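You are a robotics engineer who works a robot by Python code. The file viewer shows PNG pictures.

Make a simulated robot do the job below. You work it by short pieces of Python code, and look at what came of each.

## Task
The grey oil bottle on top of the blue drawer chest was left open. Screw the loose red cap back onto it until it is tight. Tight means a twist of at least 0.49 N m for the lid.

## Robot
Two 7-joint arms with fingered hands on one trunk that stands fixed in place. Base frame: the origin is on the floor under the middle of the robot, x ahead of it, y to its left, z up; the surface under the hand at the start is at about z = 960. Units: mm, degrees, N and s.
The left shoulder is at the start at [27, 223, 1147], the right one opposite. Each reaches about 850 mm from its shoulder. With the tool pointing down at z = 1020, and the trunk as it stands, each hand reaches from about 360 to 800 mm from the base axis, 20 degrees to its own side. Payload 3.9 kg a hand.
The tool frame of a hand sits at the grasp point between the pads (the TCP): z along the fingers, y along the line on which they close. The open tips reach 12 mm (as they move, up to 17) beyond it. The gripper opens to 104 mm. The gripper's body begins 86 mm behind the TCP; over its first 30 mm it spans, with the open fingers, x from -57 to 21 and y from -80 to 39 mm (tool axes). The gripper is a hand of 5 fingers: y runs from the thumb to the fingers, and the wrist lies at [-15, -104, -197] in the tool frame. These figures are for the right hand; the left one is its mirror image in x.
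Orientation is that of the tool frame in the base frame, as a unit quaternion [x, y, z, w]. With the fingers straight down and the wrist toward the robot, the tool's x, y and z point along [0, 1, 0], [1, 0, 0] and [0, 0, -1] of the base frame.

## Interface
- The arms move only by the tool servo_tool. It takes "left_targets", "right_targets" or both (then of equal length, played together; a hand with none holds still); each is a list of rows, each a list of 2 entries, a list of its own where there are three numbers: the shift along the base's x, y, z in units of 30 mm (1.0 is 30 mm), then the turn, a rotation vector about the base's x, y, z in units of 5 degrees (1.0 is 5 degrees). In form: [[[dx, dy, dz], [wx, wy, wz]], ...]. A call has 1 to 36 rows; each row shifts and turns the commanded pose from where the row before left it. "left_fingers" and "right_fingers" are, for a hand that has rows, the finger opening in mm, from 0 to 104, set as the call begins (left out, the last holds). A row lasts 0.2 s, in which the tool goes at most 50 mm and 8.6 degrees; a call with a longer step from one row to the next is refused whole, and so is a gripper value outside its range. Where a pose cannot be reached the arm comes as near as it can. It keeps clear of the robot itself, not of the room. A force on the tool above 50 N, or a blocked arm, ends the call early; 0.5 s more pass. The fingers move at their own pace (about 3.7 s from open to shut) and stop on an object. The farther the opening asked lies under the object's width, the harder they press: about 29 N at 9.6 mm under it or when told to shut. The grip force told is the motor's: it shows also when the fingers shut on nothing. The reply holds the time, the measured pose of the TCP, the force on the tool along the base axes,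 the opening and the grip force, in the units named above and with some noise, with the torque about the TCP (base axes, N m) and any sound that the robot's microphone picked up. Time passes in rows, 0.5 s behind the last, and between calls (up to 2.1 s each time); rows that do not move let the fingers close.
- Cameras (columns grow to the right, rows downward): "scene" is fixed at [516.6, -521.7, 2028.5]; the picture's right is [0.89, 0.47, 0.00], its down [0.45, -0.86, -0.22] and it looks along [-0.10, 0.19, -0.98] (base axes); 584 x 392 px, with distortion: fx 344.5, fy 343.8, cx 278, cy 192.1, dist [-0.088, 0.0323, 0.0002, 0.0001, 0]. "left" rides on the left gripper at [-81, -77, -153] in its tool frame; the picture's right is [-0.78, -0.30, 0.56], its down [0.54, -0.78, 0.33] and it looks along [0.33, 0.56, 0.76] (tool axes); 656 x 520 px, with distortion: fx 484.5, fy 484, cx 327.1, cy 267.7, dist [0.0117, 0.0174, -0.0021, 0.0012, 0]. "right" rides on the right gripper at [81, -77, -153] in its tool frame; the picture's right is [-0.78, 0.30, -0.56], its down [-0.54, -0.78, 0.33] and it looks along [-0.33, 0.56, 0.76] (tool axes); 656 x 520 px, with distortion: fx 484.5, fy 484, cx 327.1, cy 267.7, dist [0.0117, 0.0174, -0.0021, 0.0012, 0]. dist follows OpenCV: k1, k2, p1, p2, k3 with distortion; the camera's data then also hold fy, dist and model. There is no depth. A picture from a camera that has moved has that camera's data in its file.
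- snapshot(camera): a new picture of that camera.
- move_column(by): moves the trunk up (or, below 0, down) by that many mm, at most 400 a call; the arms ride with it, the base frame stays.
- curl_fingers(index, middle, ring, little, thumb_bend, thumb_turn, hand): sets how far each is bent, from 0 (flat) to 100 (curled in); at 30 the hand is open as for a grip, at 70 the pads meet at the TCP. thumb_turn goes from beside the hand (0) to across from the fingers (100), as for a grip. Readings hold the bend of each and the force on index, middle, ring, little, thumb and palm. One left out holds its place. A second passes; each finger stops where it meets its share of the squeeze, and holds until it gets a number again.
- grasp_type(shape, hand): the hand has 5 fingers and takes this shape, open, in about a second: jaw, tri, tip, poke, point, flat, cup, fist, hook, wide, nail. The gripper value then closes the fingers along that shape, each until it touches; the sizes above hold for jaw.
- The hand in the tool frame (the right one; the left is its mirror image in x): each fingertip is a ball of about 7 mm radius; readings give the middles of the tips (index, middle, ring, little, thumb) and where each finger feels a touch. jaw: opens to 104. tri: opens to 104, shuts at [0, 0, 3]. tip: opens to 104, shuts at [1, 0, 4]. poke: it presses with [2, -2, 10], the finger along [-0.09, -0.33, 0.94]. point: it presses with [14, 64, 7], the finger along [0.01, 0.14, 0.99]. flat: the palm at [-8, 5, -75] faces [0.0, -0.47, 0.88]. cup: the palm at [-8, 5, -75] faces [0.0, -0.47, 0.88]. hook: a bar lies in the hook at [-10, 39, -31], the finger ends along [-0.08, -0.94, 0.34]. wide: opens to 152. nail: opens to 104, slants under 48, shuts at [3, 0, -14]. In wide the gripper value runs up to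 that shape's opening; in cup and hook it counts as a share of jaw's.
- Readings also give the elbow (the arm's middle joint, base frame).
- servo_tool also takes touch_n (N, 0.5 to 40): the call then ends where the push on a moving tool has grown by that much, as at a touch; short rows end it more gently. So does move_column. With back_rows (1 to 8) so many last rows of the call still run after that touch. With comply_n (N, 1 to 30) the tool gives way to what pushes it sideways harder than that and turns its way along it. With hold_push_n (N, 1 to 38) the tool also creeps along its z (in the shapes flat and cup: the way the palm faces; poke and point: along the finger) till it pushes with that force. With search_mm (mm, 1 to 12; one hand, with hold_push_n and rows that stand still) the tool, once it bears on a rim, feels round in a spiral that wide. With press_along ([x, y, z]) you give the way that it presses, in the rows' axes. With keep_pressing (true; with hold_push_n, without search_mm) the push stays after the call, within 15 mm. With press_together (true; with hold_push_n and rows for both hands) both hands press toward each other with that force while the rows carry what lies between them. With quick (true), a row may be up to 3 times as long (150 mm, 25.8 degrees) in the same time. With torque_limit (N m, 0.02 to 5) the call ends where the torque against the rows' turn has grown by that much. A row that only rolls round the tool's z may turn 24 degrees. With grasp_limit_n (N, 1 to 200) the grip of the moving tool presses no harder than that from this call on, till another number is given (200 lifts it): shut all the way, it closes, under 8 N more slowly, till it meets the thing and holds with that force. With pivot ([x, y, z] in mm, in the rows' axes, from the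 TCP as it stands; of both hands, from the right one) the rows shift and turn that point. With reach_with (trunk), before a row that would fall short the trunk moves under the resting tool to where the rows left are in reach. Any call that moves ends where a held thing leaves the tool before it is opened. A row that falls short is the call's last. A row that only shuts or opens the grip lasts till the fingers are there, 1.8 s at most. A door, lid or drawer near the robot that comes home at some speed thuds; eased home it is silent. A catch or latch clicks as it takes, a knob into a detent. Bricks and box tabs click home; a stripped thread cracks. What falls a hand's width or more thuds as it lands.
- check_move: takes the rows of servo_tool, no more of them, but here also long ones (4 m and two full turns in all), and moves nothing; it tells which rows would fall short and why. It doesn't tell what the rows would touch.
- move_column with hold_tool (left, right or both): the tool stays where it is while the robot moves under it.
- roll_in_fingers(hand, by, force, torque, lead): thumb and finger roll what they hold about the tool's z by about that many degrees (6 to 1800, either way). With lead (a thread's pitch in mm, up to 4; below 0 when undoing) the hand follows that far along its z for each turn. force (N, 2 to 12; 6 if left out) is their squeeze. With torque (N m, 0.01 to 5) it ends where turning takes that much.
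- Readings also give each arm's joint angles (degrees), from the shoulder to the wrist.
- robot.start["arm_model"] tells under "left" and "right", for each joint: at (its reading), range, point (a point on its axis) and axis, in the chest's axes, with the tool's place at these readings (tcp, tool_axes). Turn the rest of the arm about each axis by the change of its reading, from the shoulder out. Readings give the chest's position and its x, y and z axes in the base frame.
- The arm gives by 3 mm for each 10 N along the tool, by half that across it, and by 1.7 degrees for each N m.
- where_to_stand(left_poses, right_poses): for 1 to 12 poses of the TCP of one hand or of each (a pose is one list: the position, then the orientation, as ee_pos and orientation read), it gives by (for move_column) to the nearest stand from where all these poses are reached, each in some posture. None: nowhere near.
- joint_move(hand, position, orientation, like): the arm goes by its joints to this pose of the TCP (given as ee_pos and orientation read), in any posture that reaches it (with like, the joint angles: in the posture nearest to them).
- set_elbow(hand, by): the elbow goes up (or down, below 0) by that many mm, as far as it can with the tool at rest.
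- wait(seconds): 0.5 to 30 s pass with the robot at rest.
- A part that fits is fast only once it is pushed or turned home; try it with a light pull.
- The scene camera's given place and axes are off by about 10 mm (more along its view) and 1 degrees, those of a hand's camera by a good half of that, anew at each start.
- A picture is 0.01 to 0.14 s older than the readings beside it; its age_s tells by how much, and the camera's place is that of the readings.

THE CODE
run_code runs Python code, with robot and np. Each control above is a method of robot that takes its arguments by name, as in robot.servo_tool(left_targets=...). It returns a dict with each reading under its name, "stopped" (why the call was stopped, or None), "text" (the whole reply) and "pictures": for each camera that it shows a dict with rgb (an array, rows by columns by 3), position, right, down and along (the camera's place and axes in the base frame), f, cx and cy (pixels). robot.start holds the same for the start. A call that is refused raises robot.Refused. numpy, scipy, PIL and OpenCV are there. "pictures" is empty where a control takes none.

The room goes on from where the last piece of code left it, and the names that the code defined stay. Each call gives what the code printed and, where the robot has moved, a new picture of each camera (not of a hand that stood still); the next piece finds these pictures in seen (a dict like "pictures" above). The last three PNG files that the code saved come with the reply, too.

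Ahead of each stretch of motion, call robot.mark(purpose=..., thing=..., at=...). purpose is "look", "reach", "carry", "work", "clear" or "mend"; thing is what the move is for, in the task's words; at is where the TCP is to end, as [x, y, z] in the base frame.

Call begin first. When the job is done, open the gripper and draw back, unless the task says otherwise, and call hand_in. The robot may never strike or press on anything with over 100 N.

Request:
begin()

```text
The code runs in /workdir/runs/start0.
time_s: 0.0
left_ee_pos: [502.3, -5.8, 1323.9]
left_orientation: [0.706, 0.708, 0.0, 0.0]
left_ft_force: [-0.1, 0.8, -0.3]
left_wrist_torque: [0.0, 0.02, 0.05]
left_width: 103.8
left_gripper_force: 0.0
left_shape: jaw
left_bend: [30.0, 30.0, 30.0, 30.0, 30.0, 97.0]
left_finger forces: [0.1, 0.1, 0.0, 0.0, 0.0, 0.0]
left_fingertips: [[-6.1, 57.5, 3.3], [11.0, 58.7, 3.9], [28.0, 59.7, -0.1], [42.7, 56.5, -19.7], [0.1, -58.9, 1.7]]
left_joint angles: [126.5, 4.0, -65.6, 59.2, 73.7, -108.4, 51.9]
left_elbow: [298.2, 228.1, 1332.2]
right_ee_pos: [322.1, -383.3, 1344.1]
right_orientation: [0.707, 0.707, 0.001, 0.0]
right_ft_force: [0.5, -0.8, 0.1]
right_wrist_torque: [0.03, 0.0, 0.0]
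right_width: 103.8
right_gripper_force: 0.0
right_shape: jaw
right_bend: [30.0, 30.0, 30.0, 30.0, 30.0, 97.0]
right_finger forces: [0.0, 0.0, 0.0, 0.0, 0.1, 0.0]
right_fingertips: [[5.9, 57.9, 2.5], [-11.2, 58.8, 4.3], [-28.4, 59.5, 0.5], [-43.4, 56.1, -19.6], [0.0, -59.0, 2.8]]
right_joint angles: [18.7, 129.6, 27.1, 90.6, 126.2, -89.5, 17.4]
right_elbow: [-11.4, -471.7, 1358.1]
trunk travel left (down, up): [-263.0, 128.0]
chest position: [-12.9, -2.0, 1148.8]
chest axes: [[0.9982, -0.0001, -0.0606], [0.0002, 1.0, 0.0018], [0.0606, -0.0018, 0.9982]]
at 0 s; pictures: scene, right, left
```

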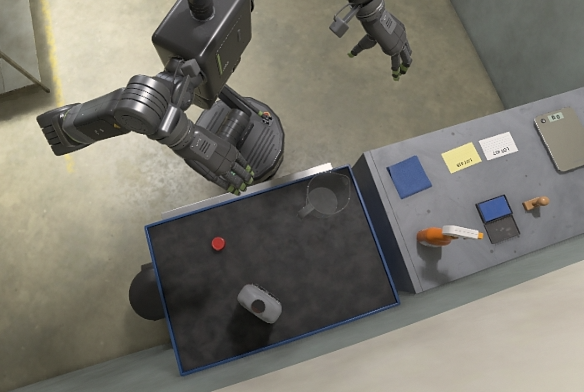

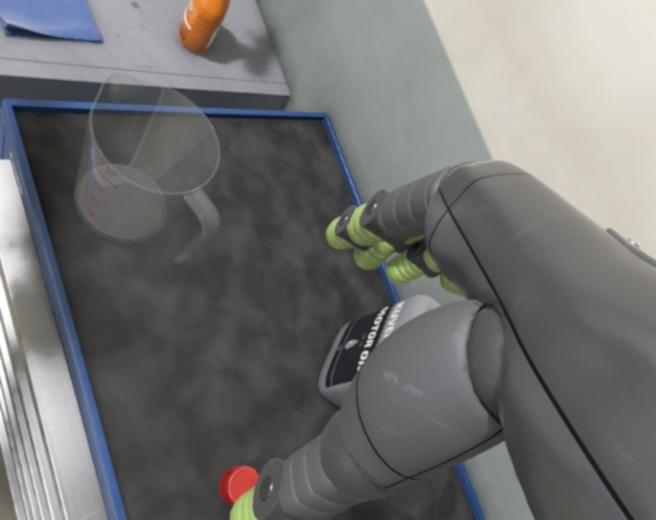

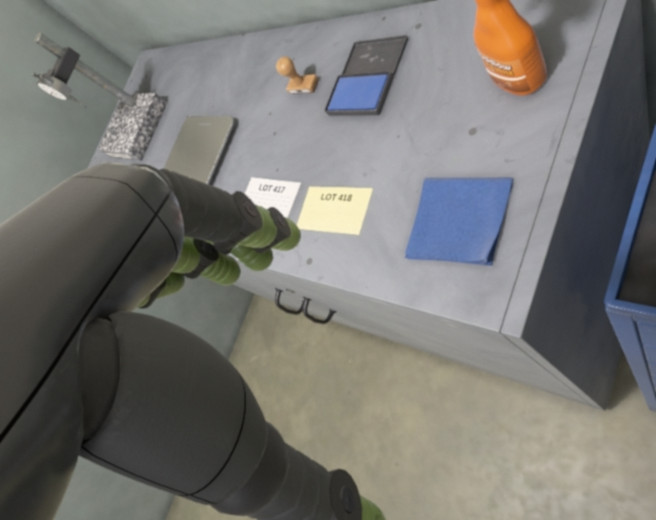

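```python
import numpy as np, cv2, json
from PIL import Image
S=robot.start
print(S.keys())
for k,v in S['pictures'].items():
    print(k,{a:(b if a!='rgb' else b.shape) for a,b in v.items()})
print(json.dumps(S['arm_model'],default=str))
def zoom(p,box,s,name):
    im=Image.fromarray(p['rgb'] if isinstance(p,dict) else p).crop(box)
    im=im.resize((im.width*s,im.height*s),Image.BICUBIC); im.save(name)
zoom(S['pictures']['scene'],(130,140,410,392),4,'a.png')
zoom(S['pictures']['right'],(180,250,500,520),3,'b.png')
zoom(S['pictures']['scene'],(0,0,584,392),2,'c.png')
```

```text
dict_keys(['stopped', 'text', 'time_s', 'left_ee_pos', 'left_orientation', 'left_ft_force', 'left_wrist_torque', 'left_width', 'left_gripper_force', 'left_shape', 'left_bend', 'left_finger forces', 'left_fingertips', 'left_joint angles', 'left_elbow', 'right_ee_pos', 'right_orientation', 'right_ft_force', 'right_wrist_torque', 'right_width', 'right_gripper_force', 'right_shape', 'right_bend', 'right_finger forces', 'right_fingertips', 'right_joint angles', 'right_elbow', 'trunk travel left (down, up)', 'chest position', 'chest axes', 'pictures', 'arm_model'])
scene {'position': array([ 516.6, -521.7, 2028.5]), 'right': array([0.885 , 0.4655, 0.    ]), 'down': array([ 0.4545, -0.8641, -0.2164]), 'along': array([-0.1007,  0.1915, -0.9763]), 'f': 344.5, 'cx': 278.0, 'cy': 192.1, 'fy': 343.8, 'dist': array([-0.088 ,  0.0323,  0.0002,  0.0001,  0.    ]), 'model': 'radial', 'age_s': 0.02, 'rgb': (392, 584, 3)}
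right {'position': array([ 245.5, -299.6, 1497.1]), 'right': array([ 0.2954, -0.7781,  0.5543]), 'down': array([-0.7779, -0.5327, -0.3333]), 'along': array([ 0.5546, -0.3327, -0.7627]), 'f': 484.5, 'cx': 327.1, 'cy': 267.7, 'fy': 484.0, 'dist': array([ 0.0117,  0.0174, -0.0021,  0.0012,  0.    ]), 'model': 'radial', 'age_s': 0.021, 'rgb': (520, 656, 3)}
left {'position': array([ 428.4,  -85. , 1476.3]), 'right': array([-0.2955, -0.7771, -0.5557]), 'down': array([-0.7769,  0.534 , -0.3337]), 'along': array([ 0.556 ,  0.333 , -0.7615]), 'f': 484.5, 'cx': 327.1, 'cy': 267.7, 'fy': 484.0, 'dist': array([ 0.0117,  0.0174, -0.0021,  0.0012,  0.    ]), 'model': 'radial', 'age_s': 0.032, 'rgb': (520, 656, 3)}
{"left": {"at": [126.5, 3.96, -65.6, 59.25, 73.66, -108.35, 51.9], "range": [[-66.0, 170.0], [-23.0, 147.0], [-147.0, 147.0], [2.0, 144.0], [-164.0, 164.0], [-115.0, 115.0], [-172.0, 172.0]], "point": [[39.7, 155.6, 0.3], [39.7, 225.1, 0.2], [118.5, 232.0, 58.5], [298.4, 229.9, 202.1], [337.6, 168.4, 268.7], [387.4, 15.3, 396.7], [423.1, 15.2, 354.8]], "axis": [[-0.0001, -1.0, 0.0018], [-0.5951, 0.0015, 0.8037], [-0.8018, -0.0701, -0.5935], [0.5648, -0.4134, -0.7142], [-0.2421, 0.7444, -0.6223], [-0.598, -0.6196, -0.5084], [-0.6489, 0.0021, 0.7608]], "slides": [false, false, false, false, false, false, false], "tcp": [503.6, -0.3, 206.1], "tool_axes": [[-0.001, 1.0, -0.0036], [0.9982, 0.0013, 0.0604], [0.0604, -0.0036, -0.9982]]}, "right": {"at": [18.72, 129.56, 27.13, 90.57, 126.18, -89.47, 17.39], "range": [[-66.0, 170.0], [-23.0, 147.0], [-147.0, 147.0], [2.0, 144.0], [-164.0, 164.0], [-115.0, 115.0], [-172.0, 172.0]], "point": [[39.6, -151.5, 0.9], [39.6, -221.0, 1.0], [19.5, -296.6, 60.4], [-12.8, -467.4, 211.4], [54.1, -453.8, 282.9], [204.6, -392.3, 408.7], [240.3, -392.4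, 366.9]], "axis": [[-0.0001, -1.0, 0.0018], [-0.947, -0.0005, -0.3212], [-0.2046, -0.7699, 0.6045], [-0.6521, 0.5678, 0.5023], [0.732, 0.2991, 0.6122], [0.2257, -0.9542, 0.1963], [0.6496, -0.0027, -0.7602]], "slides": [false, false, false, false, false, false, false], "tcp": [320.9, -377.9, 218.2], "tool_axes": [[0.0016, 1.0, -0.0023], [0.9981, -0.0014, 0.0613], [0.0613, -0.0024, -0.9981]]}}
at 0 s; pictures: a.png, b.png, c.png
```

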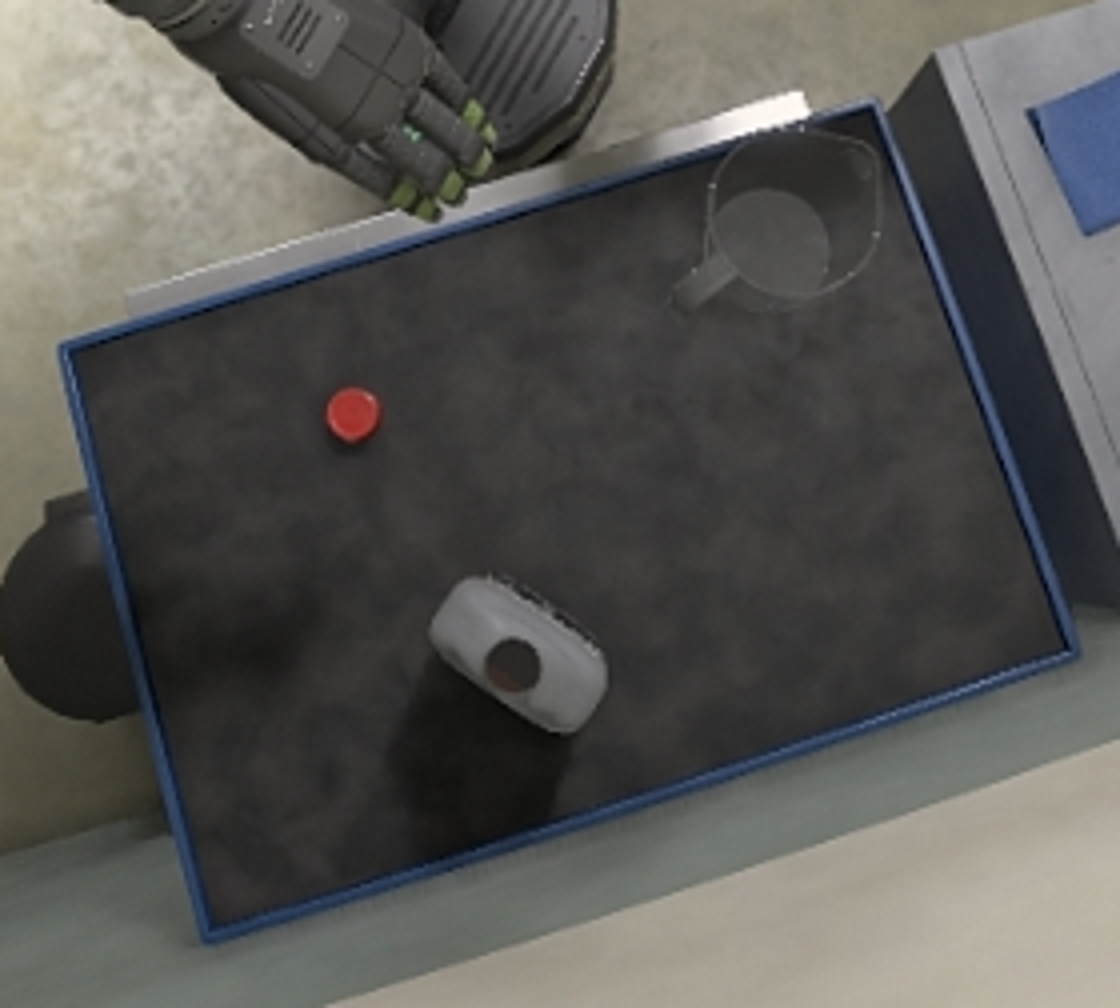

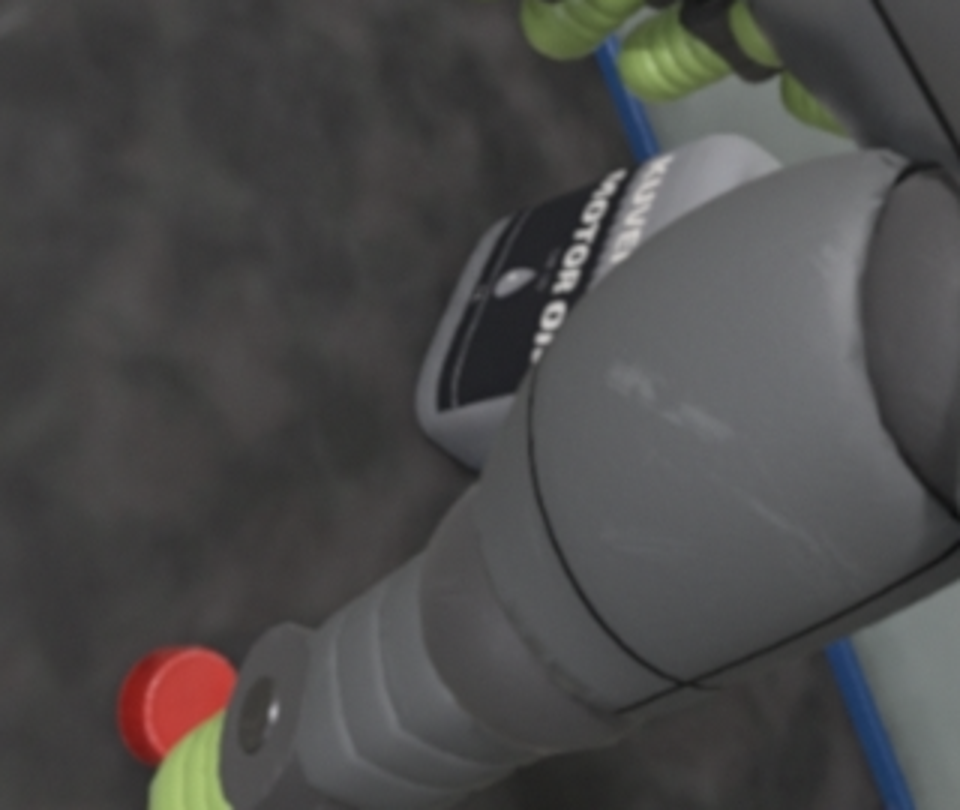

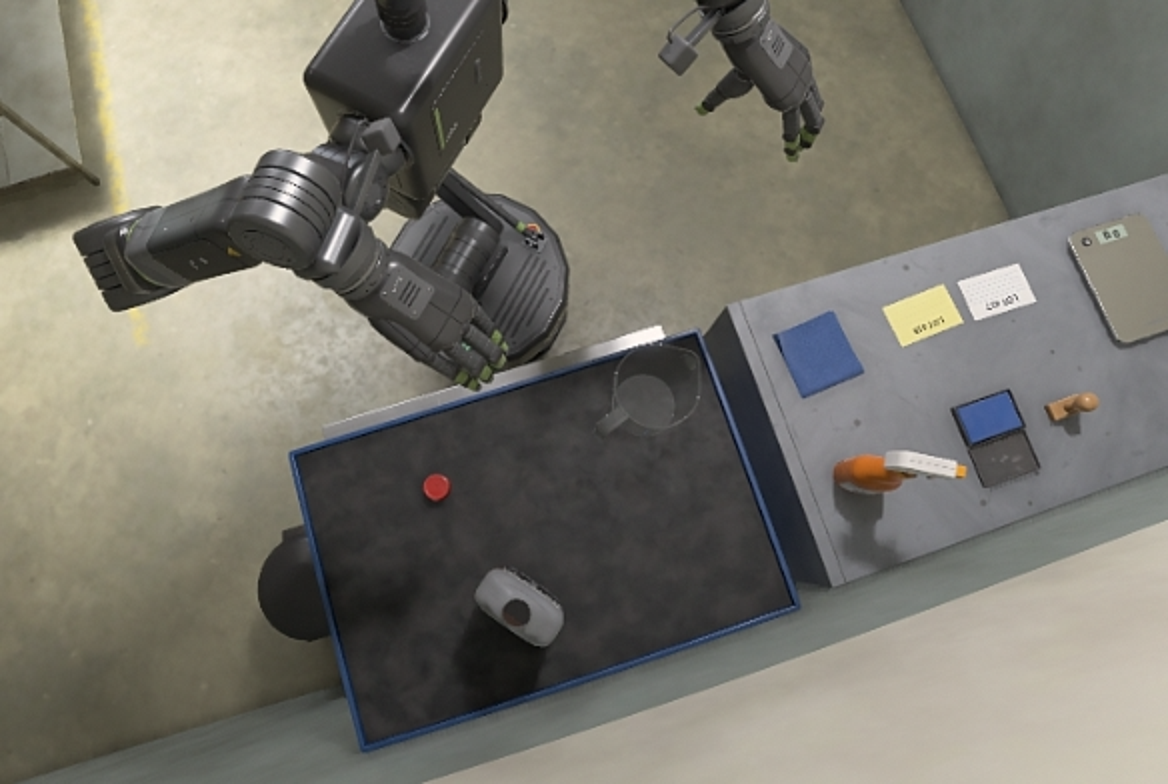

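```python
from scipy.spatial.transform import Rotation as Rot
from scipy.optimize import least_squares
np.set_printoptions(precision=2,suppress=True,linewidth=160)
def KK(p): return np.array([[p['f'],0,p['cx']],[0,p['fy'],p['cy']],[0,0,1.]])
def RR(p):
    M=np.array([p['right'],p['down'],p['along']]).T
    u,s,vt=np.linalg.svd(M); return u@vt
def ray(p,uv):
    n=cv2.undistortPoints(np.array([[uv]],float),KK(p),np.array(p['dist']))[0,0]
    d=RR(p)@np.array([n[0],n[1],1.]); return np.array(p['position'],float),d/np.linalg.norm(d)
def onz(p,uv,z):
    o,d=ray(p,uv); return o+d*(z-o[2])/d[2]
def proj(p,X):
    X=np.atleast_2d(np.array(X,float)); c=(X-p['position'])@RR(p)
    uv,_=cv2.projectPoints(c,np.zeros(3),np.zeros(3),KK(p),np.array(p['dist'])); return uv[:,0]
def tri(obs):
    A=np.zeros((3,3));b=np.zeros(3);rs=[ray(p,uv) for p,uv in obs]
    for o,d in rs:
        M=np.eye(3)-np.outer(d,d);A+=M;b+=M@o
    X=np.linalg.solve(A,b)
    return X,[round(float(np.linalg.norm(np.cross(X-o,d))),1) for o,d in rs]
P0=S['pictures'];sc=P0['scene'];r0=P0['right'];l0=P0['left']
print('cap',tri([(sc,(218,243)),(r0,(243,484))]))
print('corner near-left',tri([(sc,(349,165)),(r0,(3,99))]))
print('corner far-left',tri([(sc,(399.5,303.5)),(r0,(328,114))]))
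print('jug base',tri([(sc,(322,201)),(r0,(121,203))]))
print('cloth corner',tri([(sc,(431,186)),(r0,(103,41)),(l0,(513,178))]))
for uv in [(145,226),(349,165),(399.5,303.5),(181,375.5)]: print(uv,onz(sc,uv,970))
for z in (960,975,1000,1100,1150,1180,1200): print(z,onz(sc,(218,243),z),onz(sc,(257.7,305.7),z))
for uv in [(319,385),(339,407),(345,325)]: print(uv,onz(r0,uv,960))
ims=[robot.snapshot(camera='scene') for i in range(8)]
print(ims[0].keys())
```

```text
cap (array([ 323.16, -536.69,  960.16]), [7.2, 7.2])
corner near-left (array([ 568.17, -119.51,  970.73]), [8.7, 8.7])
corner far-left (array([ 893.03, -440.35,  963.52]), [7.1, 7.1])
jug base (array([ 544.76, -266.4 ,  956.96]), [5.9, 5.9])
cloth corner (array([810.44, -95.69, 911.46]), [59.2, 29.9, 32.5])
(145, 226) [  90.53 -603.4   970.  ]
(349, 165) [ 567.89 -128.54  970.  ]
(399.5, 303.5) [ 887.88 -447.44  970.  ]
(181, 375.5) [ 412.46 -925.82  970.  ]
960 [ 317.44 -541.24  960.  ] [ 514.8  -648.51  960.  ]
975 [ 320.23 -540.96  975.  ] [ 514.82 -646.73  975.  ]
1000 [ 324.89 -540.5  1000.  ] [ 514.86 -643.76 1000.  ]
1100 [ 343.53 -538.68 1100.  ] [ 515.03 -631.9  1100.  ]
1150 [ 352.85 -537.76 1150.  ] [ 515.12 -625.96 1150.  ]
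1180 [ 358.44 -537.21 1180.  ] [ 515.17 -622.4  1180.  ]
1200 [ 362.17 -536.85 1200.  ] [ 515.2  -620.03 1200.  ]
(319, 385) [ 472.84 -582.29  960.  ]
(339, 407) [ 460.19 -620.66  960.  ]
(345, 325) [ 570.77 -591.32  960.  ]
dict_keys(['stopped', 'text', 'taken', 'pictures'])
at 0 s; pictures: none, as the robot has not moved
```

```python
def avg(cam,n=8):
    ps=[robot.snapshot(camera=cam)['pictures'][cam] for i in range(n)]
    p=dict(ps[-1]); p['rgb']=np.mean([q['rgb'].astype(float) for q in ps],0).round().astype(np.uint8)
    for k in ('position','right','down','along'): p[k]=np.mean([q[k] for q in ps],0)
    return p
sc=avg('scene',12); r0=avg('right'); l0=avg('left')
zoom(sc,(225,270,295,335),14,'a.png')
zoom(r0,(300,270,460,430),6,'b.png')
zoom(l0,(0,0,656,520),2,'c.png')
```

```text
at 0 s; pictures: a.png, b.png, c.png
```

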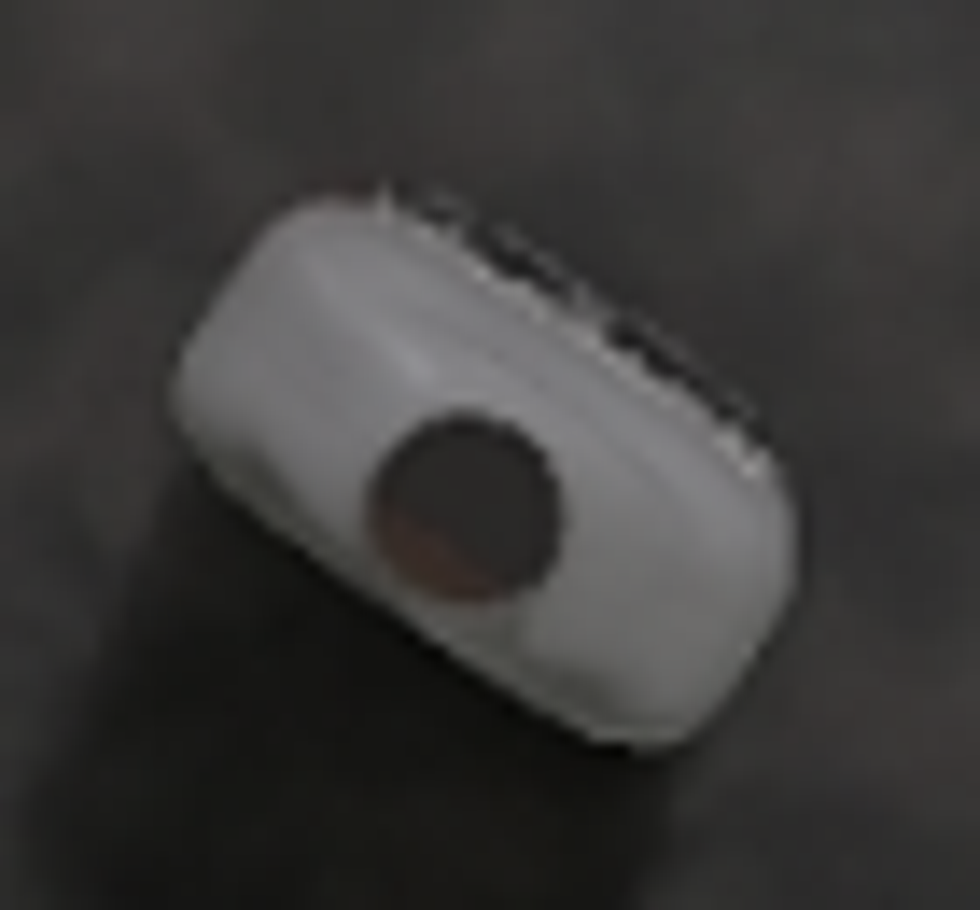

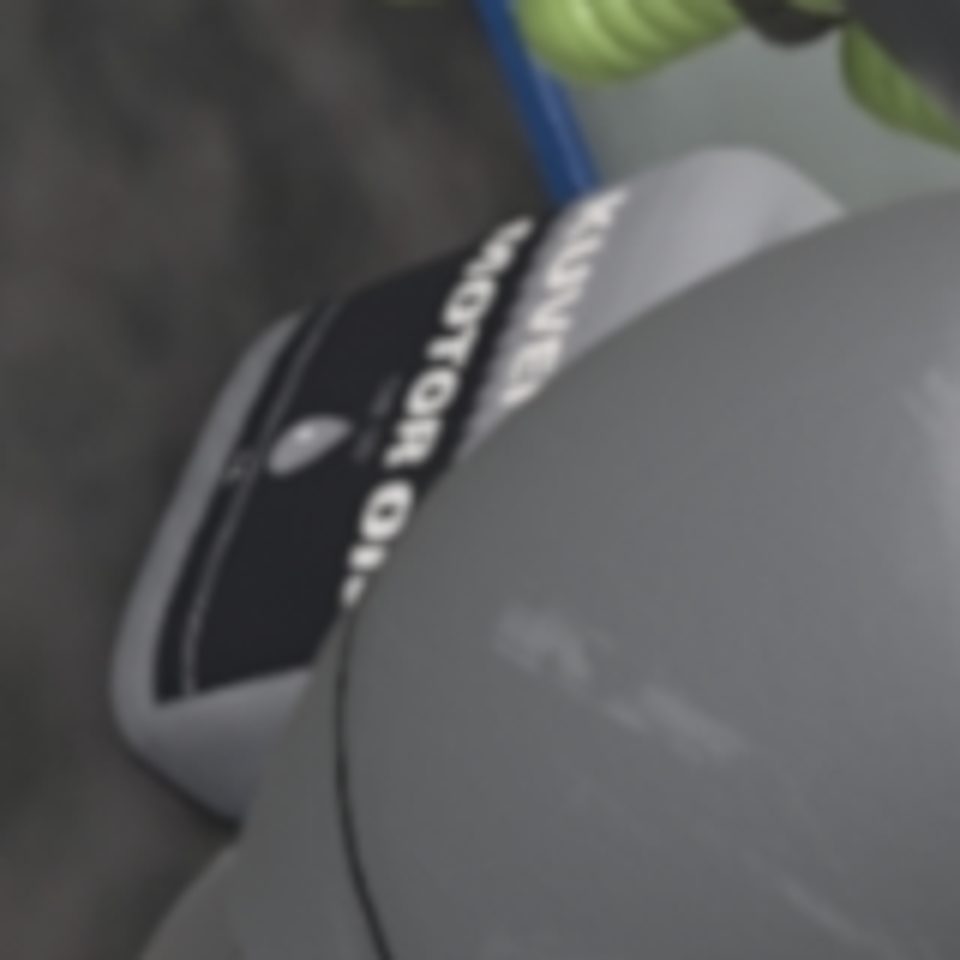

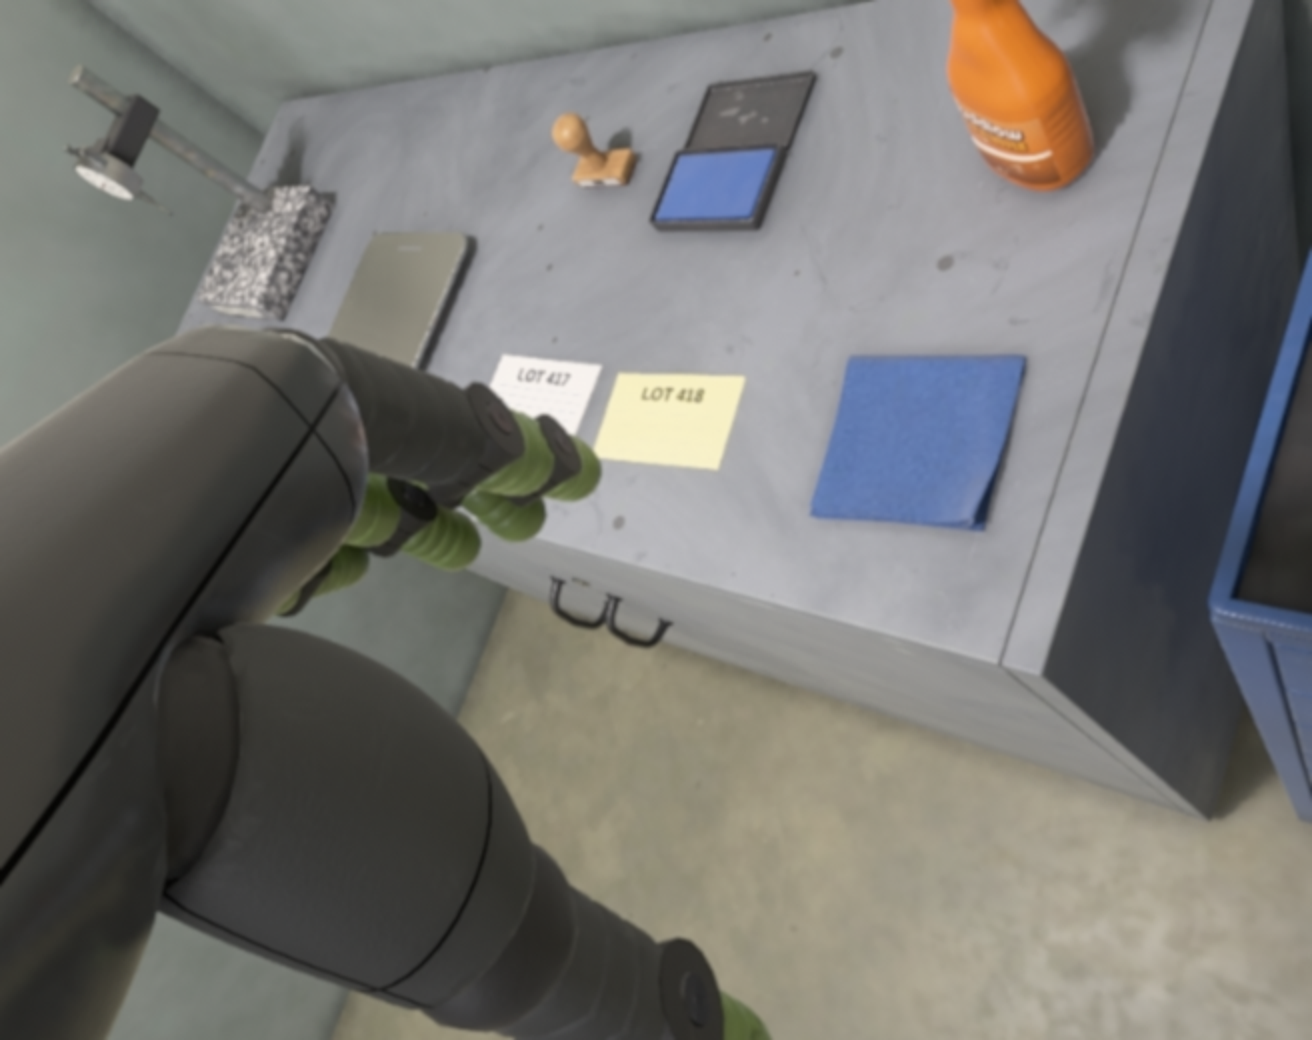

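```python
R0=np.array([[0,1,0],[1,0,0],[0,0,-1.]]).T
def Rpsi(psi): return Rot.from_euler('z',psi,degrees=True).as_matrix()@R0
def Q(Rm): return [float(v) for v in Rot.from_matrix(Rm).as_quat()]
for psi in (60,45,30,20,10,0,-45,-90,-100,-110,-120,-130,-140,-150):
    r=robot.where_to_stand(right_poses=[[515,-620,1175]+Q(Rpsi(psi))])
    print(psi,r['text'])
# left hand at the bottle, fingers horizontal pointing away from its shoulder
for ang in (-60,-80,-100):
    z=np.array([np.cos(np.radians(ang)),np.sin(np.radians(ang)),0]); y=np.array([-z[1],z[0],0]); x=np.cross(y,z)
    print(ang,robot.where_to_stand(left_poses=[[520,-600,1050]+Q(np.array([x,y,z]).T)])['text'])
print(robot.check_move(right_targets=[[[0,-157/30,-280/30],[0,0,-30/5]],[[0,0,-90/30],[0,0,0]]])['text'])
```

```text
60 by: None
45 by: None
30 by: None
20 by: None
10 by: None
0 by: 100.0
-45 by: 100.0
-90 by: 100.0
-100 by: 100.0
-110 by: None
-120 by: None
-130 by: None
-140 by: None
-150 by: None
-60 by: None
-80 by: None
-100 by: None
every row is in reach
right fingertips at the last pose, as now bent (base frame): [[375.0, -562.0, 973.0], [367.0, -577.0, 972.0], [358.0, -592.0, 976.0], [349.0, -604.0, 995.0], [270.0, -509.0, 974.0]]
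at 0 s; pictures: scene
```

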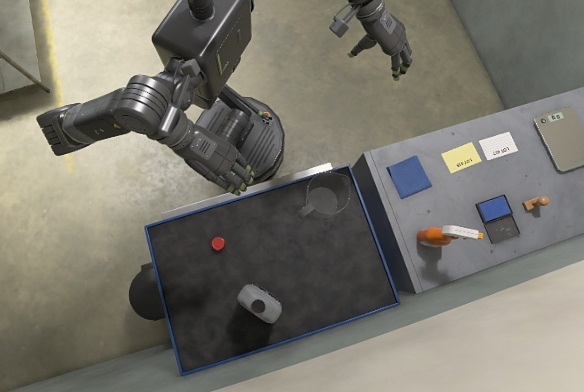

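```python
AM=S['arm_model']
def fk(hand,q,chest_p,chest_R):
    m=AM[hand];R=np.eye(3);t=np.zeros(3);pts=[]
    for i in range(7):
        a=np.array(m['axis'][i]);a/=np.linalg.norm(a);p=np.array(m['point'][i])
        pts.append(chest_p+chest_R@(R@p+t))
        Ri=Rot.from_rotvec(a*np.radians(q[i]-m['at'][i])).as_matrix()
        t=R@(p-Ri@p)+t;R=R@Ri
    return chest_p+chest_R@(R@np.array(m['tcp'])+t),chest_R@R@np.array(m['tool_axes']).T,np.array(pts)
CP=np.array(S['chest position']);CR=np.array(S['chest axes']).T
print(fk('right',S['right_joint angles'],CP,CR))
def ik(hand,pos,Rm,q0,cp=None,cr=None,w=0.02):
    cp=CP if cp is None else cp; cr=CR if cr is None else cr
    rg=np.array(AM[hand]['range']);q0=np.clip(q0,rg[:,0]+1.1,rg[:,1]-1.1)
    def f(q):
        p,R,_=fk(hand,q,cp,cr)
        return np.r_[p-pos,300*Rot.from_matrix(R@Rm.T).as_rotvec(),w*(q-q0)]
    s=least_squares(f,q0,bounds=(rg[:,0]+1,rg[:,1]-1))
    return s.x,np.linalg.norm(s.fun[:6])
for dz in (0,60,100,128):
    print('dz',dz)
    q=np.array(S['right_joint angles'])
    for psi in (30,20,10,0,-20,-45,-70,-90,-100,-110,-120):
        q,e=ik('right',np.array([515,-620,1175.]),Rpsi(psi),np.array(S['right_joint angles']),CP+[0,0,dz])
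        print(psi,q.round(0),round(e,1),fk('right',q,CP+[0,0,dz],CR)[2][3].round(0))
print(robot.check_move(right_targets=[[[193/30,-237/30,-169/30],[0,0,-45/5]]])['text'])
```

```text
(array([ 320.49, -380.22, 1346.16]), array([[ 0.,  1., -0.],
       [ 1., -0., -0.],
       [-0., -0., -1.]]), array([[  26.65, -153.51, 1147.03],
       [  26.65, -223.01, 1147.  ],
       [  10.17, -298.67, 1207.43],
       [ -12.92, -469.63, 1359.93],
       [  58.26, -456.12, 1427.18],
       [ 216.27, -394.79, 1543.53],
       [ 249.3 , -394.86, 1499.58]]))
dz 0
30 [-54. 133.  46.   7. 147. -94. -67.] 19.1 [ 229. -455. 1261.]
20 [-53. 133.  45.   8. 145. -91. -59.] 5.2 [ 229. -453. 1263.]
10 [-42. 127.  38.  28. 139. -79. -43.] 0.1 [ 185. -477. 1282.]
0 [-34. 125.  32.  40. 133. -71. -28.] 0.0 [ 159. -486. 1292.]
-20 [-25. 125.  23.  52. 120. -63.   1.] 0.0 [ 138. -486. 1310.]
-45 [-24. 131.  15.  58. 110. -63.  34.] 0.0 [ 144. -465. 1335.]
-70 [-29. 139.  11.  54. 109. -71.  59.] 0.0 [ 178. -434. 1348.]
-90 [-37. 145.  10.  43. 112. -81.  73.] 0.0 [ 219. -408. 1338.]
-100 [-44. 146.  16.  34. 109. -90.  78.] 0.0 [ 242. -402. 1318.]
-110 [ -58.  146.   53.   16.   77. -103.   78.] 0.6 [ 278. -393. 1273.]
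-120 [ -63.  146.   86.   14.   46. -110.   83.] 13.5 [ 286. -390. 1260.]
dz 60
30 [-61. 131.  48.   8. 149. -92. -70.] 4.3 [ 235. -462. 1293.]
20 [-48. 123.  40.  30. 144. -77. -55.] 0.1 [ 185. -490. 1314.]
10 [-39. 120.  34.  42. 137. -68. -40.] 0.0 [ 157. -500. 1324.]
0 [-33. 119.  29.  51. 130. -62. -25.] 0.0 [ 140. -505. 1331.]
-20 [-25. 121.  19.  61. 116. -56.   6.] 0.0 [ 126. -501. 1350.]
-45 [-24. 127.  12.  66. 105. -57.  41.] 0.0 [ 137. -481. 1378.]
-70 [-30. 136.   9.  63. 104. -65.  67.] 0.0 [ 173. -449. 1395.]
-90 [-38. 142.   8.  54. 110. -75.  81.] 0.0 [ 213. -421. 1391.]
-100 [-43. 145.   8.  46. 113. -81.  86.] 0.0 [ 234. -409. 1380.]
-110 [-49. 146.  12.  36. 113. -89.  90.] 0.0 [ 256. -403. 1358.]
-120 [ -61.  146.   37.   18.   94. -102.   91.] 0.2 [ 285. -396. 1312.]
dz 100
30 [-59. 125.  45.  20. 150. -83. -69.] 0.1 [ 211. -483. 1326.]
20 [-48. 120.  38.  37. 144. -71. -54.] 0.0 [ 172. -502. 1342.]
10 [-40. 117.  33.  48. 137. -63. -40.] 0.0 [ 149. -510. 1350.]
0 [-34. 116.  27.  55. 129. -57. -24.] 0.0 [ 134. -513. 1357.]
-20 [-26. 118.  18.  65. 113. -51.   8.] 0.0 [ 122. -509. 1377.]
-45 [-26. 125.  11.  70. 101. -53.  45.] 0.0 [ 137. -489. 1405.]
-70 [-32. 134.   9.  67. 101. -62.  72.] 0.0 [ 175. -457. 1423.]
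-90 [-39. 141.   7.  58. 108. -71.  86.] 0.0 [ 214. -428. 1422.]
-100 [-44. 144.   7.  51. 112. -77.  91.] 0.0 [ 235. -416. 1412.]
-110 [-49. 146.   8.  42. 116. -84.  95.] 0.0 [ 256. -405. 1395.]
-120 [-58. 146.  17.  30. 112. -94.  98.] 0.0 [ 276. -401. 1363.]
dz 128
30 [-59. 122.  44.  27. 150. -78. -69.] 0.1 [ 199. -493. 1348.]
20 [-49. 118.  37.  41. 144. -67. -55.] 0.0 [ 166. -507. 1361.]
10 [-42. 115.  32.  50. 137. -59. -40.] 0.0 [ 145. -514. 1368.]
0 [-36. 114.  27.  58. 128. -53. -24.] 0.0 [ 131. -517. 1375.]
-20 [-28. 117.  17.  67. 112. -47.   9.] 0.0 [ 122. -513. 1395.]
-45 [-28. 124.  11.  72.  98. -50.  48.] 0.0 [ 139. -493. 1424.]
-70 [-34. 133.   9.  69.  98. -59.  75.] 0.0 [ 178. -462. 1442.]
-90 [-41. 140.   7.  60. 107. -68.  89.] 0.0 [ 217. -432. 1442.]
-100 [-45. 143.   7.  54. 112. -74.  94.] 0.0 [ 237. -419. 1433.]
-110 [-51. 145.   7.  45. 116. -81.  98.] 0.0 [ 257. -408. 1417.]
-120 [-58. 146.  12.  34. 116. -90. 101.] 0.0 [ 276. -403. 1390.]
every row is in reach
right fingertips at the last pose, as now bent (base frame): [[560.0, -655.0, 1174.0], [548.0, -668.0, 1173.0], [536.0, -680.0, 1177.0], [524.0, -689.0, 1196.0], [473.0, -577.0, 1175.0]]
at 0 s; pictures: scene
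```

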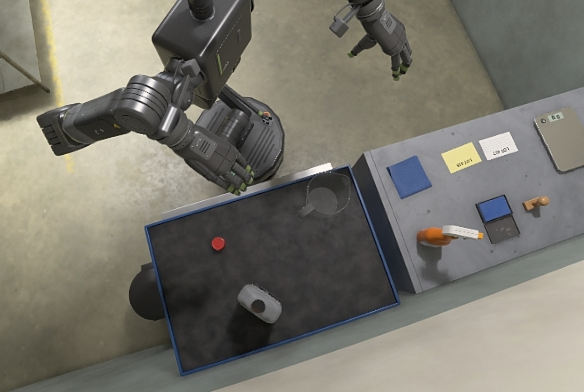

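```python
LOG=[]
cmd={'p':np.array(S['right_ee_pos'],float),'R':Rot.from_quat(S['right_orientation']).as_matrix()}
def psi_of(q):
    Rm=Rot.from_quat(q).as_matrix(); return np.degrees(np.arctan2(Rm[1,1],Rm[0,1]))
def show(r,hand='right'):
    global last
    last=r; LOG.append(r)
    Rm=Rot.from_quat(r[hand+'_orientation']).as_matrix()
    print('stopped:',r['stopped'],'| psi %.1f'%psi_of(r[hand+'_orientation']),'zaxis',Rm[:,2].round(3).tolist())
    for l in r['text'].split('\n'):
        if not l.startswith('left' if hand=='right' else 'right'): print('  ',l)
def rows_path(ps,Rs):
    rows=[];p=cmd['p'];Rm=cmd['R']
    for a,b in zip(ps,Rs):
        rows.append([((np.array(a)-p)/30).tolist(),(np.degrees(Rot.from_matrix(b@Rm.T).as_rotvec())/5).tolist()]);p=np.array(a,float);Rm=b
    return rows
def line(p,Rm,n,ease=True):
    t=np.arange(1,n+1)/n
    if ease: t=0.5*t+0.5*(3*t*t-2*t**3)
    rv=Rot.from_matrix(Rm@cmd['R'].T).as_rotvec()
    return [cmd['p']+(np.array(p)-cmd['p'])*s for s in t],[Rot.from_rotvec(rv*s).as_matrix()@cmd['R'] for s in t]
def run(ps,Rs,**kw):
    r=robot.servo_tool(right_targets=rows_path(ps,Rs),**kw)
    cmd['p']=np.array(ps[-1],float);cmd['R']=Rs[-1]
    show(r);return r
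VIEWS=[]
def view(n=8):
    p=avg('right',n);p['tcp']=np.array(last['right_ee_pos']);p['q']=np.array(last['right_orientation']);p['tips']=np.array(last['right_fingertips']);VIEWS.append(p);return p
r0['tcp']=np.array(S['right_ee_pos']);r0['q']=np.array(S['right_orientation']);r0['tips']=np.array(S['right_fingertips']);VIEWS.append(r0)
def fakecam(pos,Rm):
    p=dict(r0);p['position']=np.array(pos)+Rm@np.array([81,-77,-153.])
    p['right']=Rm@[-0.78,0.30,-0.56];p['down']=Rm@[-0.54,-0.78,0.33];p['along']=Rm@[-0.33,0.56,0.76];return p
for pos,psi in (([322,-495,1210],-38),([322,-538,1060],-50)):
    print(proj(fakecam(pos,Rpsi(psi)),[[515,-620,1175],[515,-620,960],[322,-538,975]]))
robot.mark(purpose='reach',thing='red cap',at=[322,-538,972])
show(robot.grasp_type(shape='tri',hand='right'))
run(*line([322,-495,1210],Rpsi(-38),7))
v1=view()
zoom(v1,(0,0,656,520),2,'a.png')
```

```text
[[376.61  60.52]
 [243.4  198.89]
 [208.06 404.34]]
[[ 468.14 -330.2 ]
 [ 221.28   81.74]
 [ 236.88  389.03]]
stopped: None | psi -0.0 zaxis [0.001, 0.001, -1.0]
   time_s: 0.9
   right_ee_pos: [322.3, -383.0, 1344.1]
   right_orientation: [0.707, 0.707, 0.001, 0.0]
   right_ft_force: [0.1, -0.7, 0.3]
   right_wrist_torque: [-0.01, -0.02, -0.02]
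   right_width: 101.9
   right_gripper_force: 0.1
   right_shape: tri
   right_bend: [31.0, 30.0, 92.0, 92.0, 30.0, 97.0]
   right_finger forces: [0.1, 0.1, 0.0, 0.1, 0.0, 0.0]
   right_fingertips: [[9.2, 58.0, 2.7], [-8.7, 58.7, 4.1], [-24.8, -8.2, -50.1], [-37.3, -7.9, -55.9], [0.0, -59.0, 2.8]]
   right_joint angles: [18.7, 129.6, 27.1, 90.6, 126.2, -89.4, 17.5]
   right_elbow: [-11.4, -471.7, 1358.1]
   trunk travel left (down, up): [-263.0, 128.0]
   chest position: [-12.9, -2.0, 1148.8]
   chest axes: [[0.9982, 0.0001, -0.0606], [0.0, 1.0, 0.0018], [0.0606, -0.0018, 0.9982]]
stopped: None | psi -37.9 zaxis [-0.004, -0.002, -1.0]
   time_s: 3.5
   right_ee_pos: [321.3, -495.6, 1210.9]
   right_orientation: [0.899, 0.439, -0.002, 0.0]
   right_ft_force: [-1.4, -0.1, -0.6]
   right_wrist_torque: [0.0, 0.01, -0.02]
   right_width: 101.9
   right_gripper_force: 0.0
   right_shape: tri
   right_bend: [31.0, 30.0, 95.0, 96.0, 30.0, 97.0]
   right_finger forces: [0.0, 0.0, 0.1, 0.0, 0.0, 0.1]
   right_fingertips: [[9.2, 58.0, 2.7], [-8.7, 58.7, 4.1], [-25.0, -6.9, -54.8], [-35.8, -7.3, -61.8], [0.5, -59.4, 1.6]]
   right_joint angles: [35.4, 120.1, -1.3, 109.6, 97.7, -87.3, 50.6]
   right_elbow: [-44.5, -506.3, 1293.9]
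   right joints allow a turn about the tool's z of: [100.0, -130.0]
   trunk travel left (down, up): [-263.0, 128.0]
   chest position: [-13.0, -2.3, 1148.8]
   chest axes: [[0.9982, 0.0001, -0.0605], [0.0, 1.0, 0.0021], [0.0605, -0.0021, 0.9982]]
at 3 s; pictures: scene, right, a.png
```

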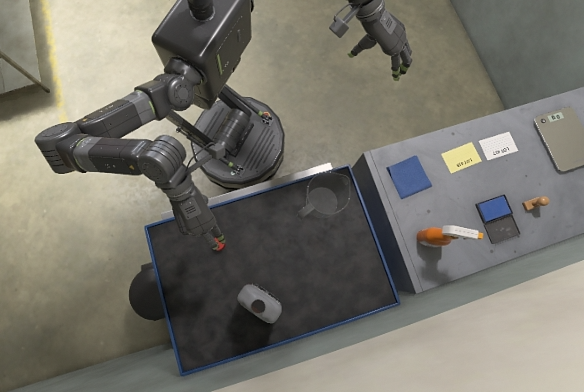

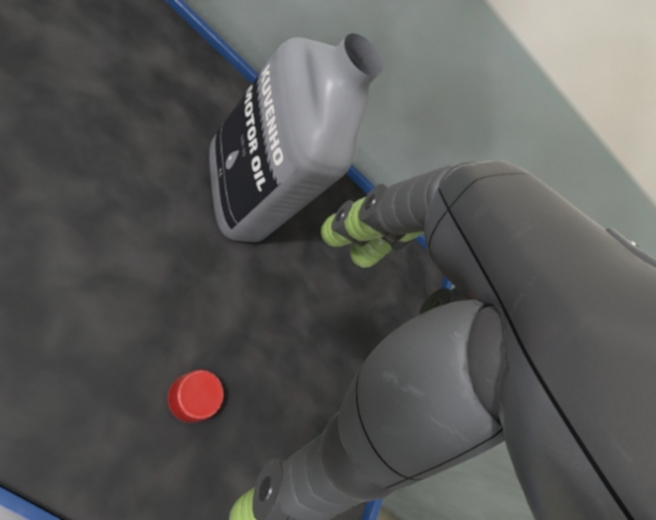

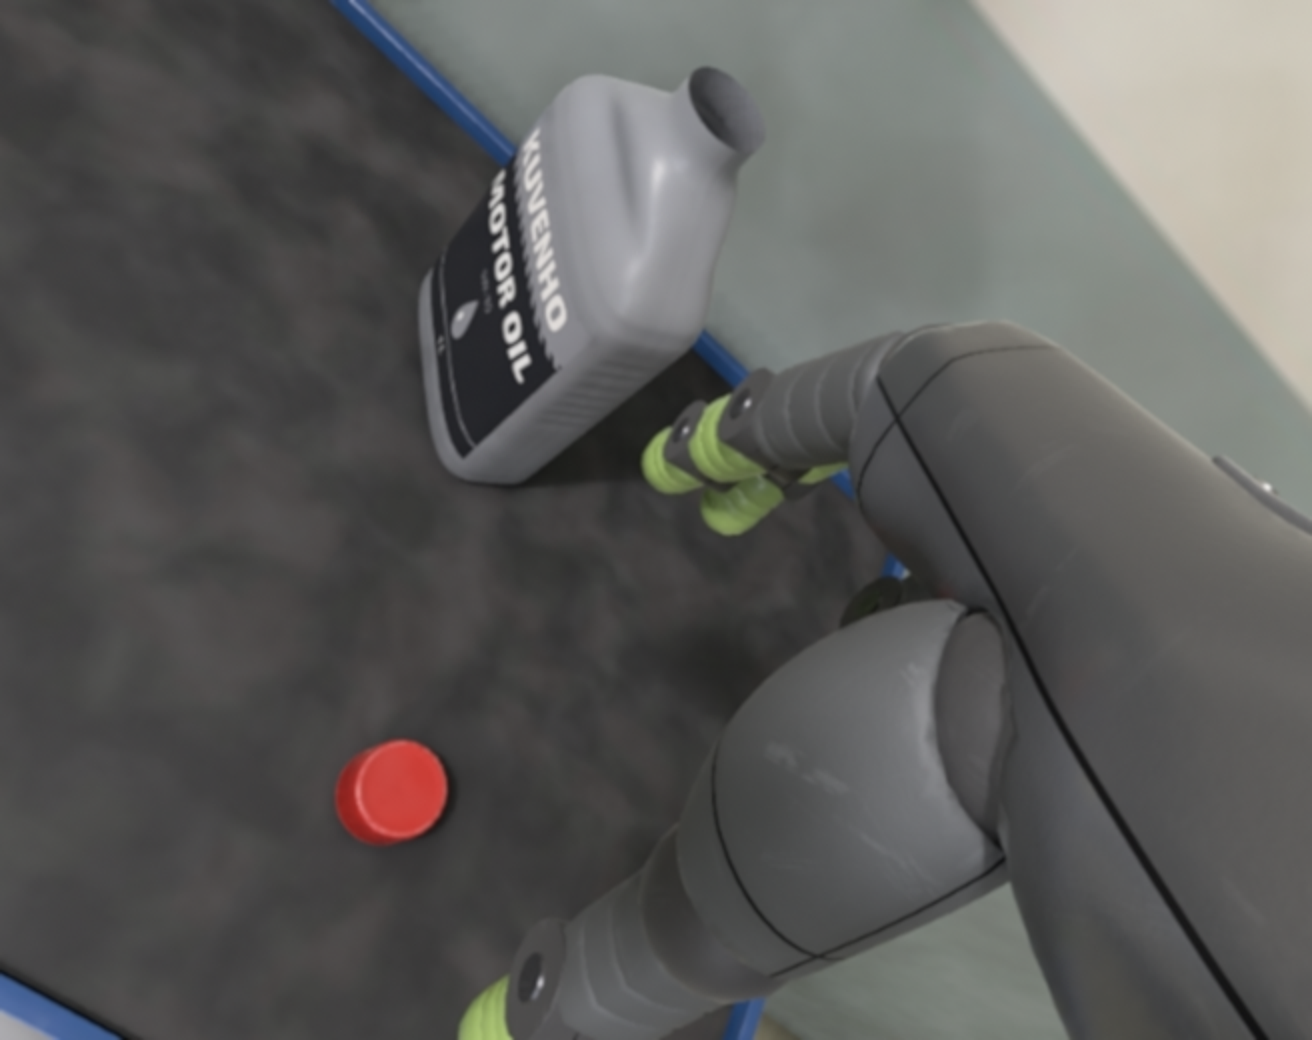

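```python
zoom(v1,(155,355,240,440),10,'a.png')
zoom(v1,(315,15,400,100),10,'b.png')
zoom(r0,(205,450,275,520),12,'c.png')
print('cap',tri([(v1,(200.5,394.5)),(r0,(243.5,484))]),tri([(v1,(200.5,394.5)),(sc,(218,243))]))
print('neck',tri([(v1,(363,55)),(sc,(257.8,305.7))]))
print('label corner',tri([(v1,(231,228)),(r0,(326,386.5))]))
```

```text
cap (array([ 332.28, -546.2 ,  932.88]), [2.1, 2.1]) (array([ 324.66, -537.75,  969.54]), [6.3, 6.3])
neck (array([ 519.39, -619.54, 1168.66]), [5.7, 5.7])
label corner (array([ 777.28, -977.52,  256.53]), [0.8, 0.8])
at 3 s; pictures: a.png, b.png, c.png
```

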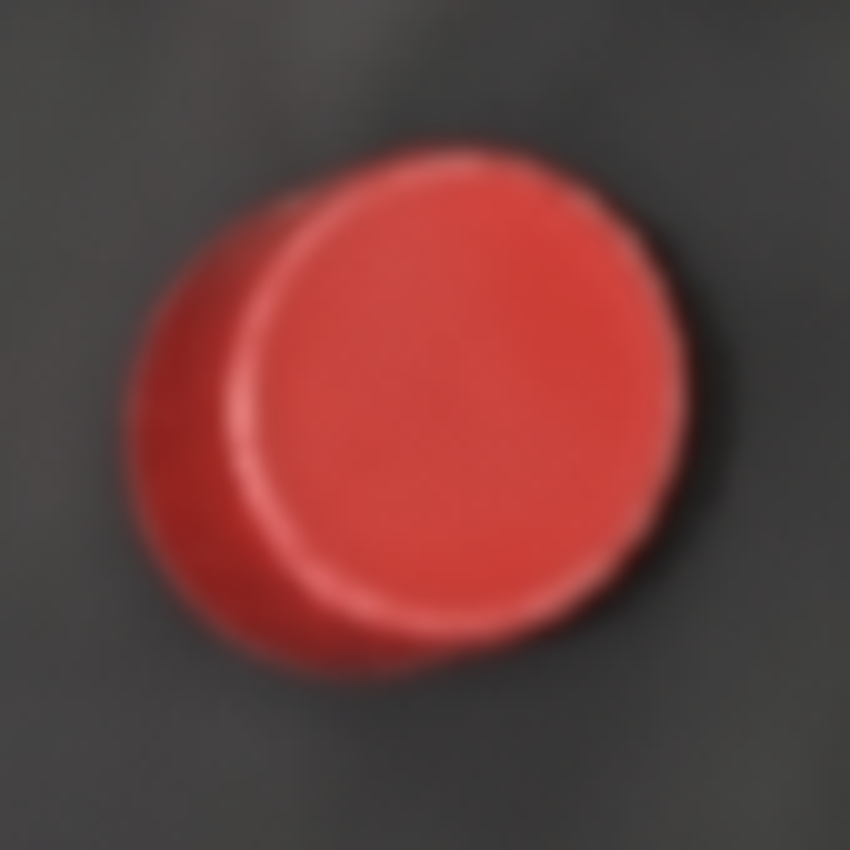

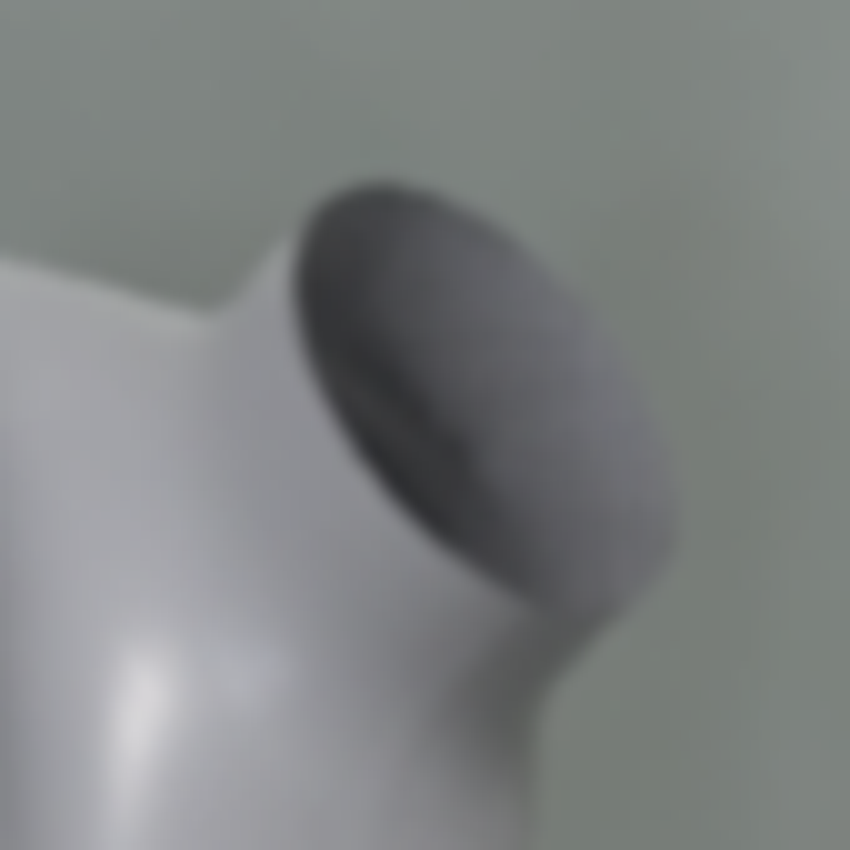

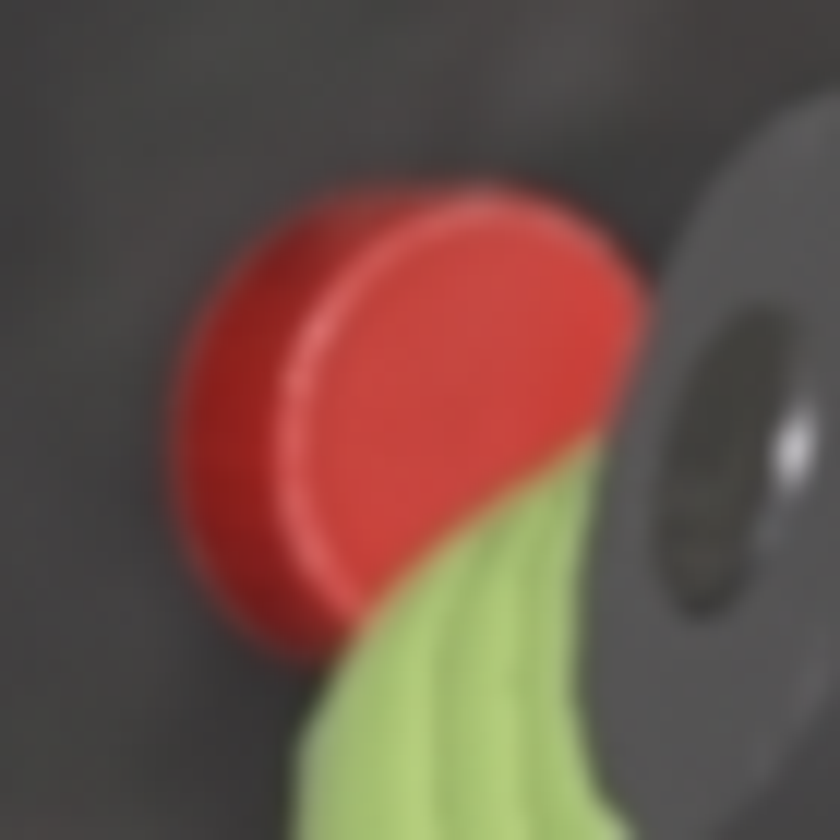

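```python
run(*line([324,-537,1060],Rpsi(-48),6),right_fingers=70)
v2=view()
zoom(v2,(0,0,656,520),2,'a.png')
```

```text
stopped: None | psi -48.1 zaxis [0.0, 0.004, -1.0]
   time_s: 5.0
   right_ee_pos: [323.9, -533.8, 1060.7]
   right_orientation: [0.934, 0.358, 0.001, -0.002]
   right_ft_force: [0.3, -0.6, -0.4]
   right_wrist_torque: [0.0, 0.0, -0.02]
   right_width: 69.7
   right_gripper_force: 0.1
   right_shape: tri
   right_bend: [43.0, 43.0, 95.0, 96.0, 43.0, 99.0]
   right_finger forces: [0.0, 0.0, 0.1, 0.1, 0.1, 0.0]
   right_fingertips: [[8.9, 42.5, 3.2], [-9.2, 41.7, 4.7], [-25.0, -6.9, -54.8], [-36.4, -7.7, -61.9], [0.0, -42.4, 3.1]]
   right_joint angles: [46.9, 116.7, -35.4, 121.8, 78.2, -73.0, 67.8]
   right_elbow: [-57.4, -520.9, 1258.8]
   right joints allow a turn about the tool's z of: [150.0, -130.0]
   trunk travel left (down, up): [-263.0, 128.0]
   chest position: [-12.7, -3.1, 1149.1]
   chest axes: [[0.9982, 0.0001, -0.0601], [0.0, 1.0, 0.0024], [0.0601, -0.0024, 0.9982]]
at 5 s; pictures: scene, right, a.png
```

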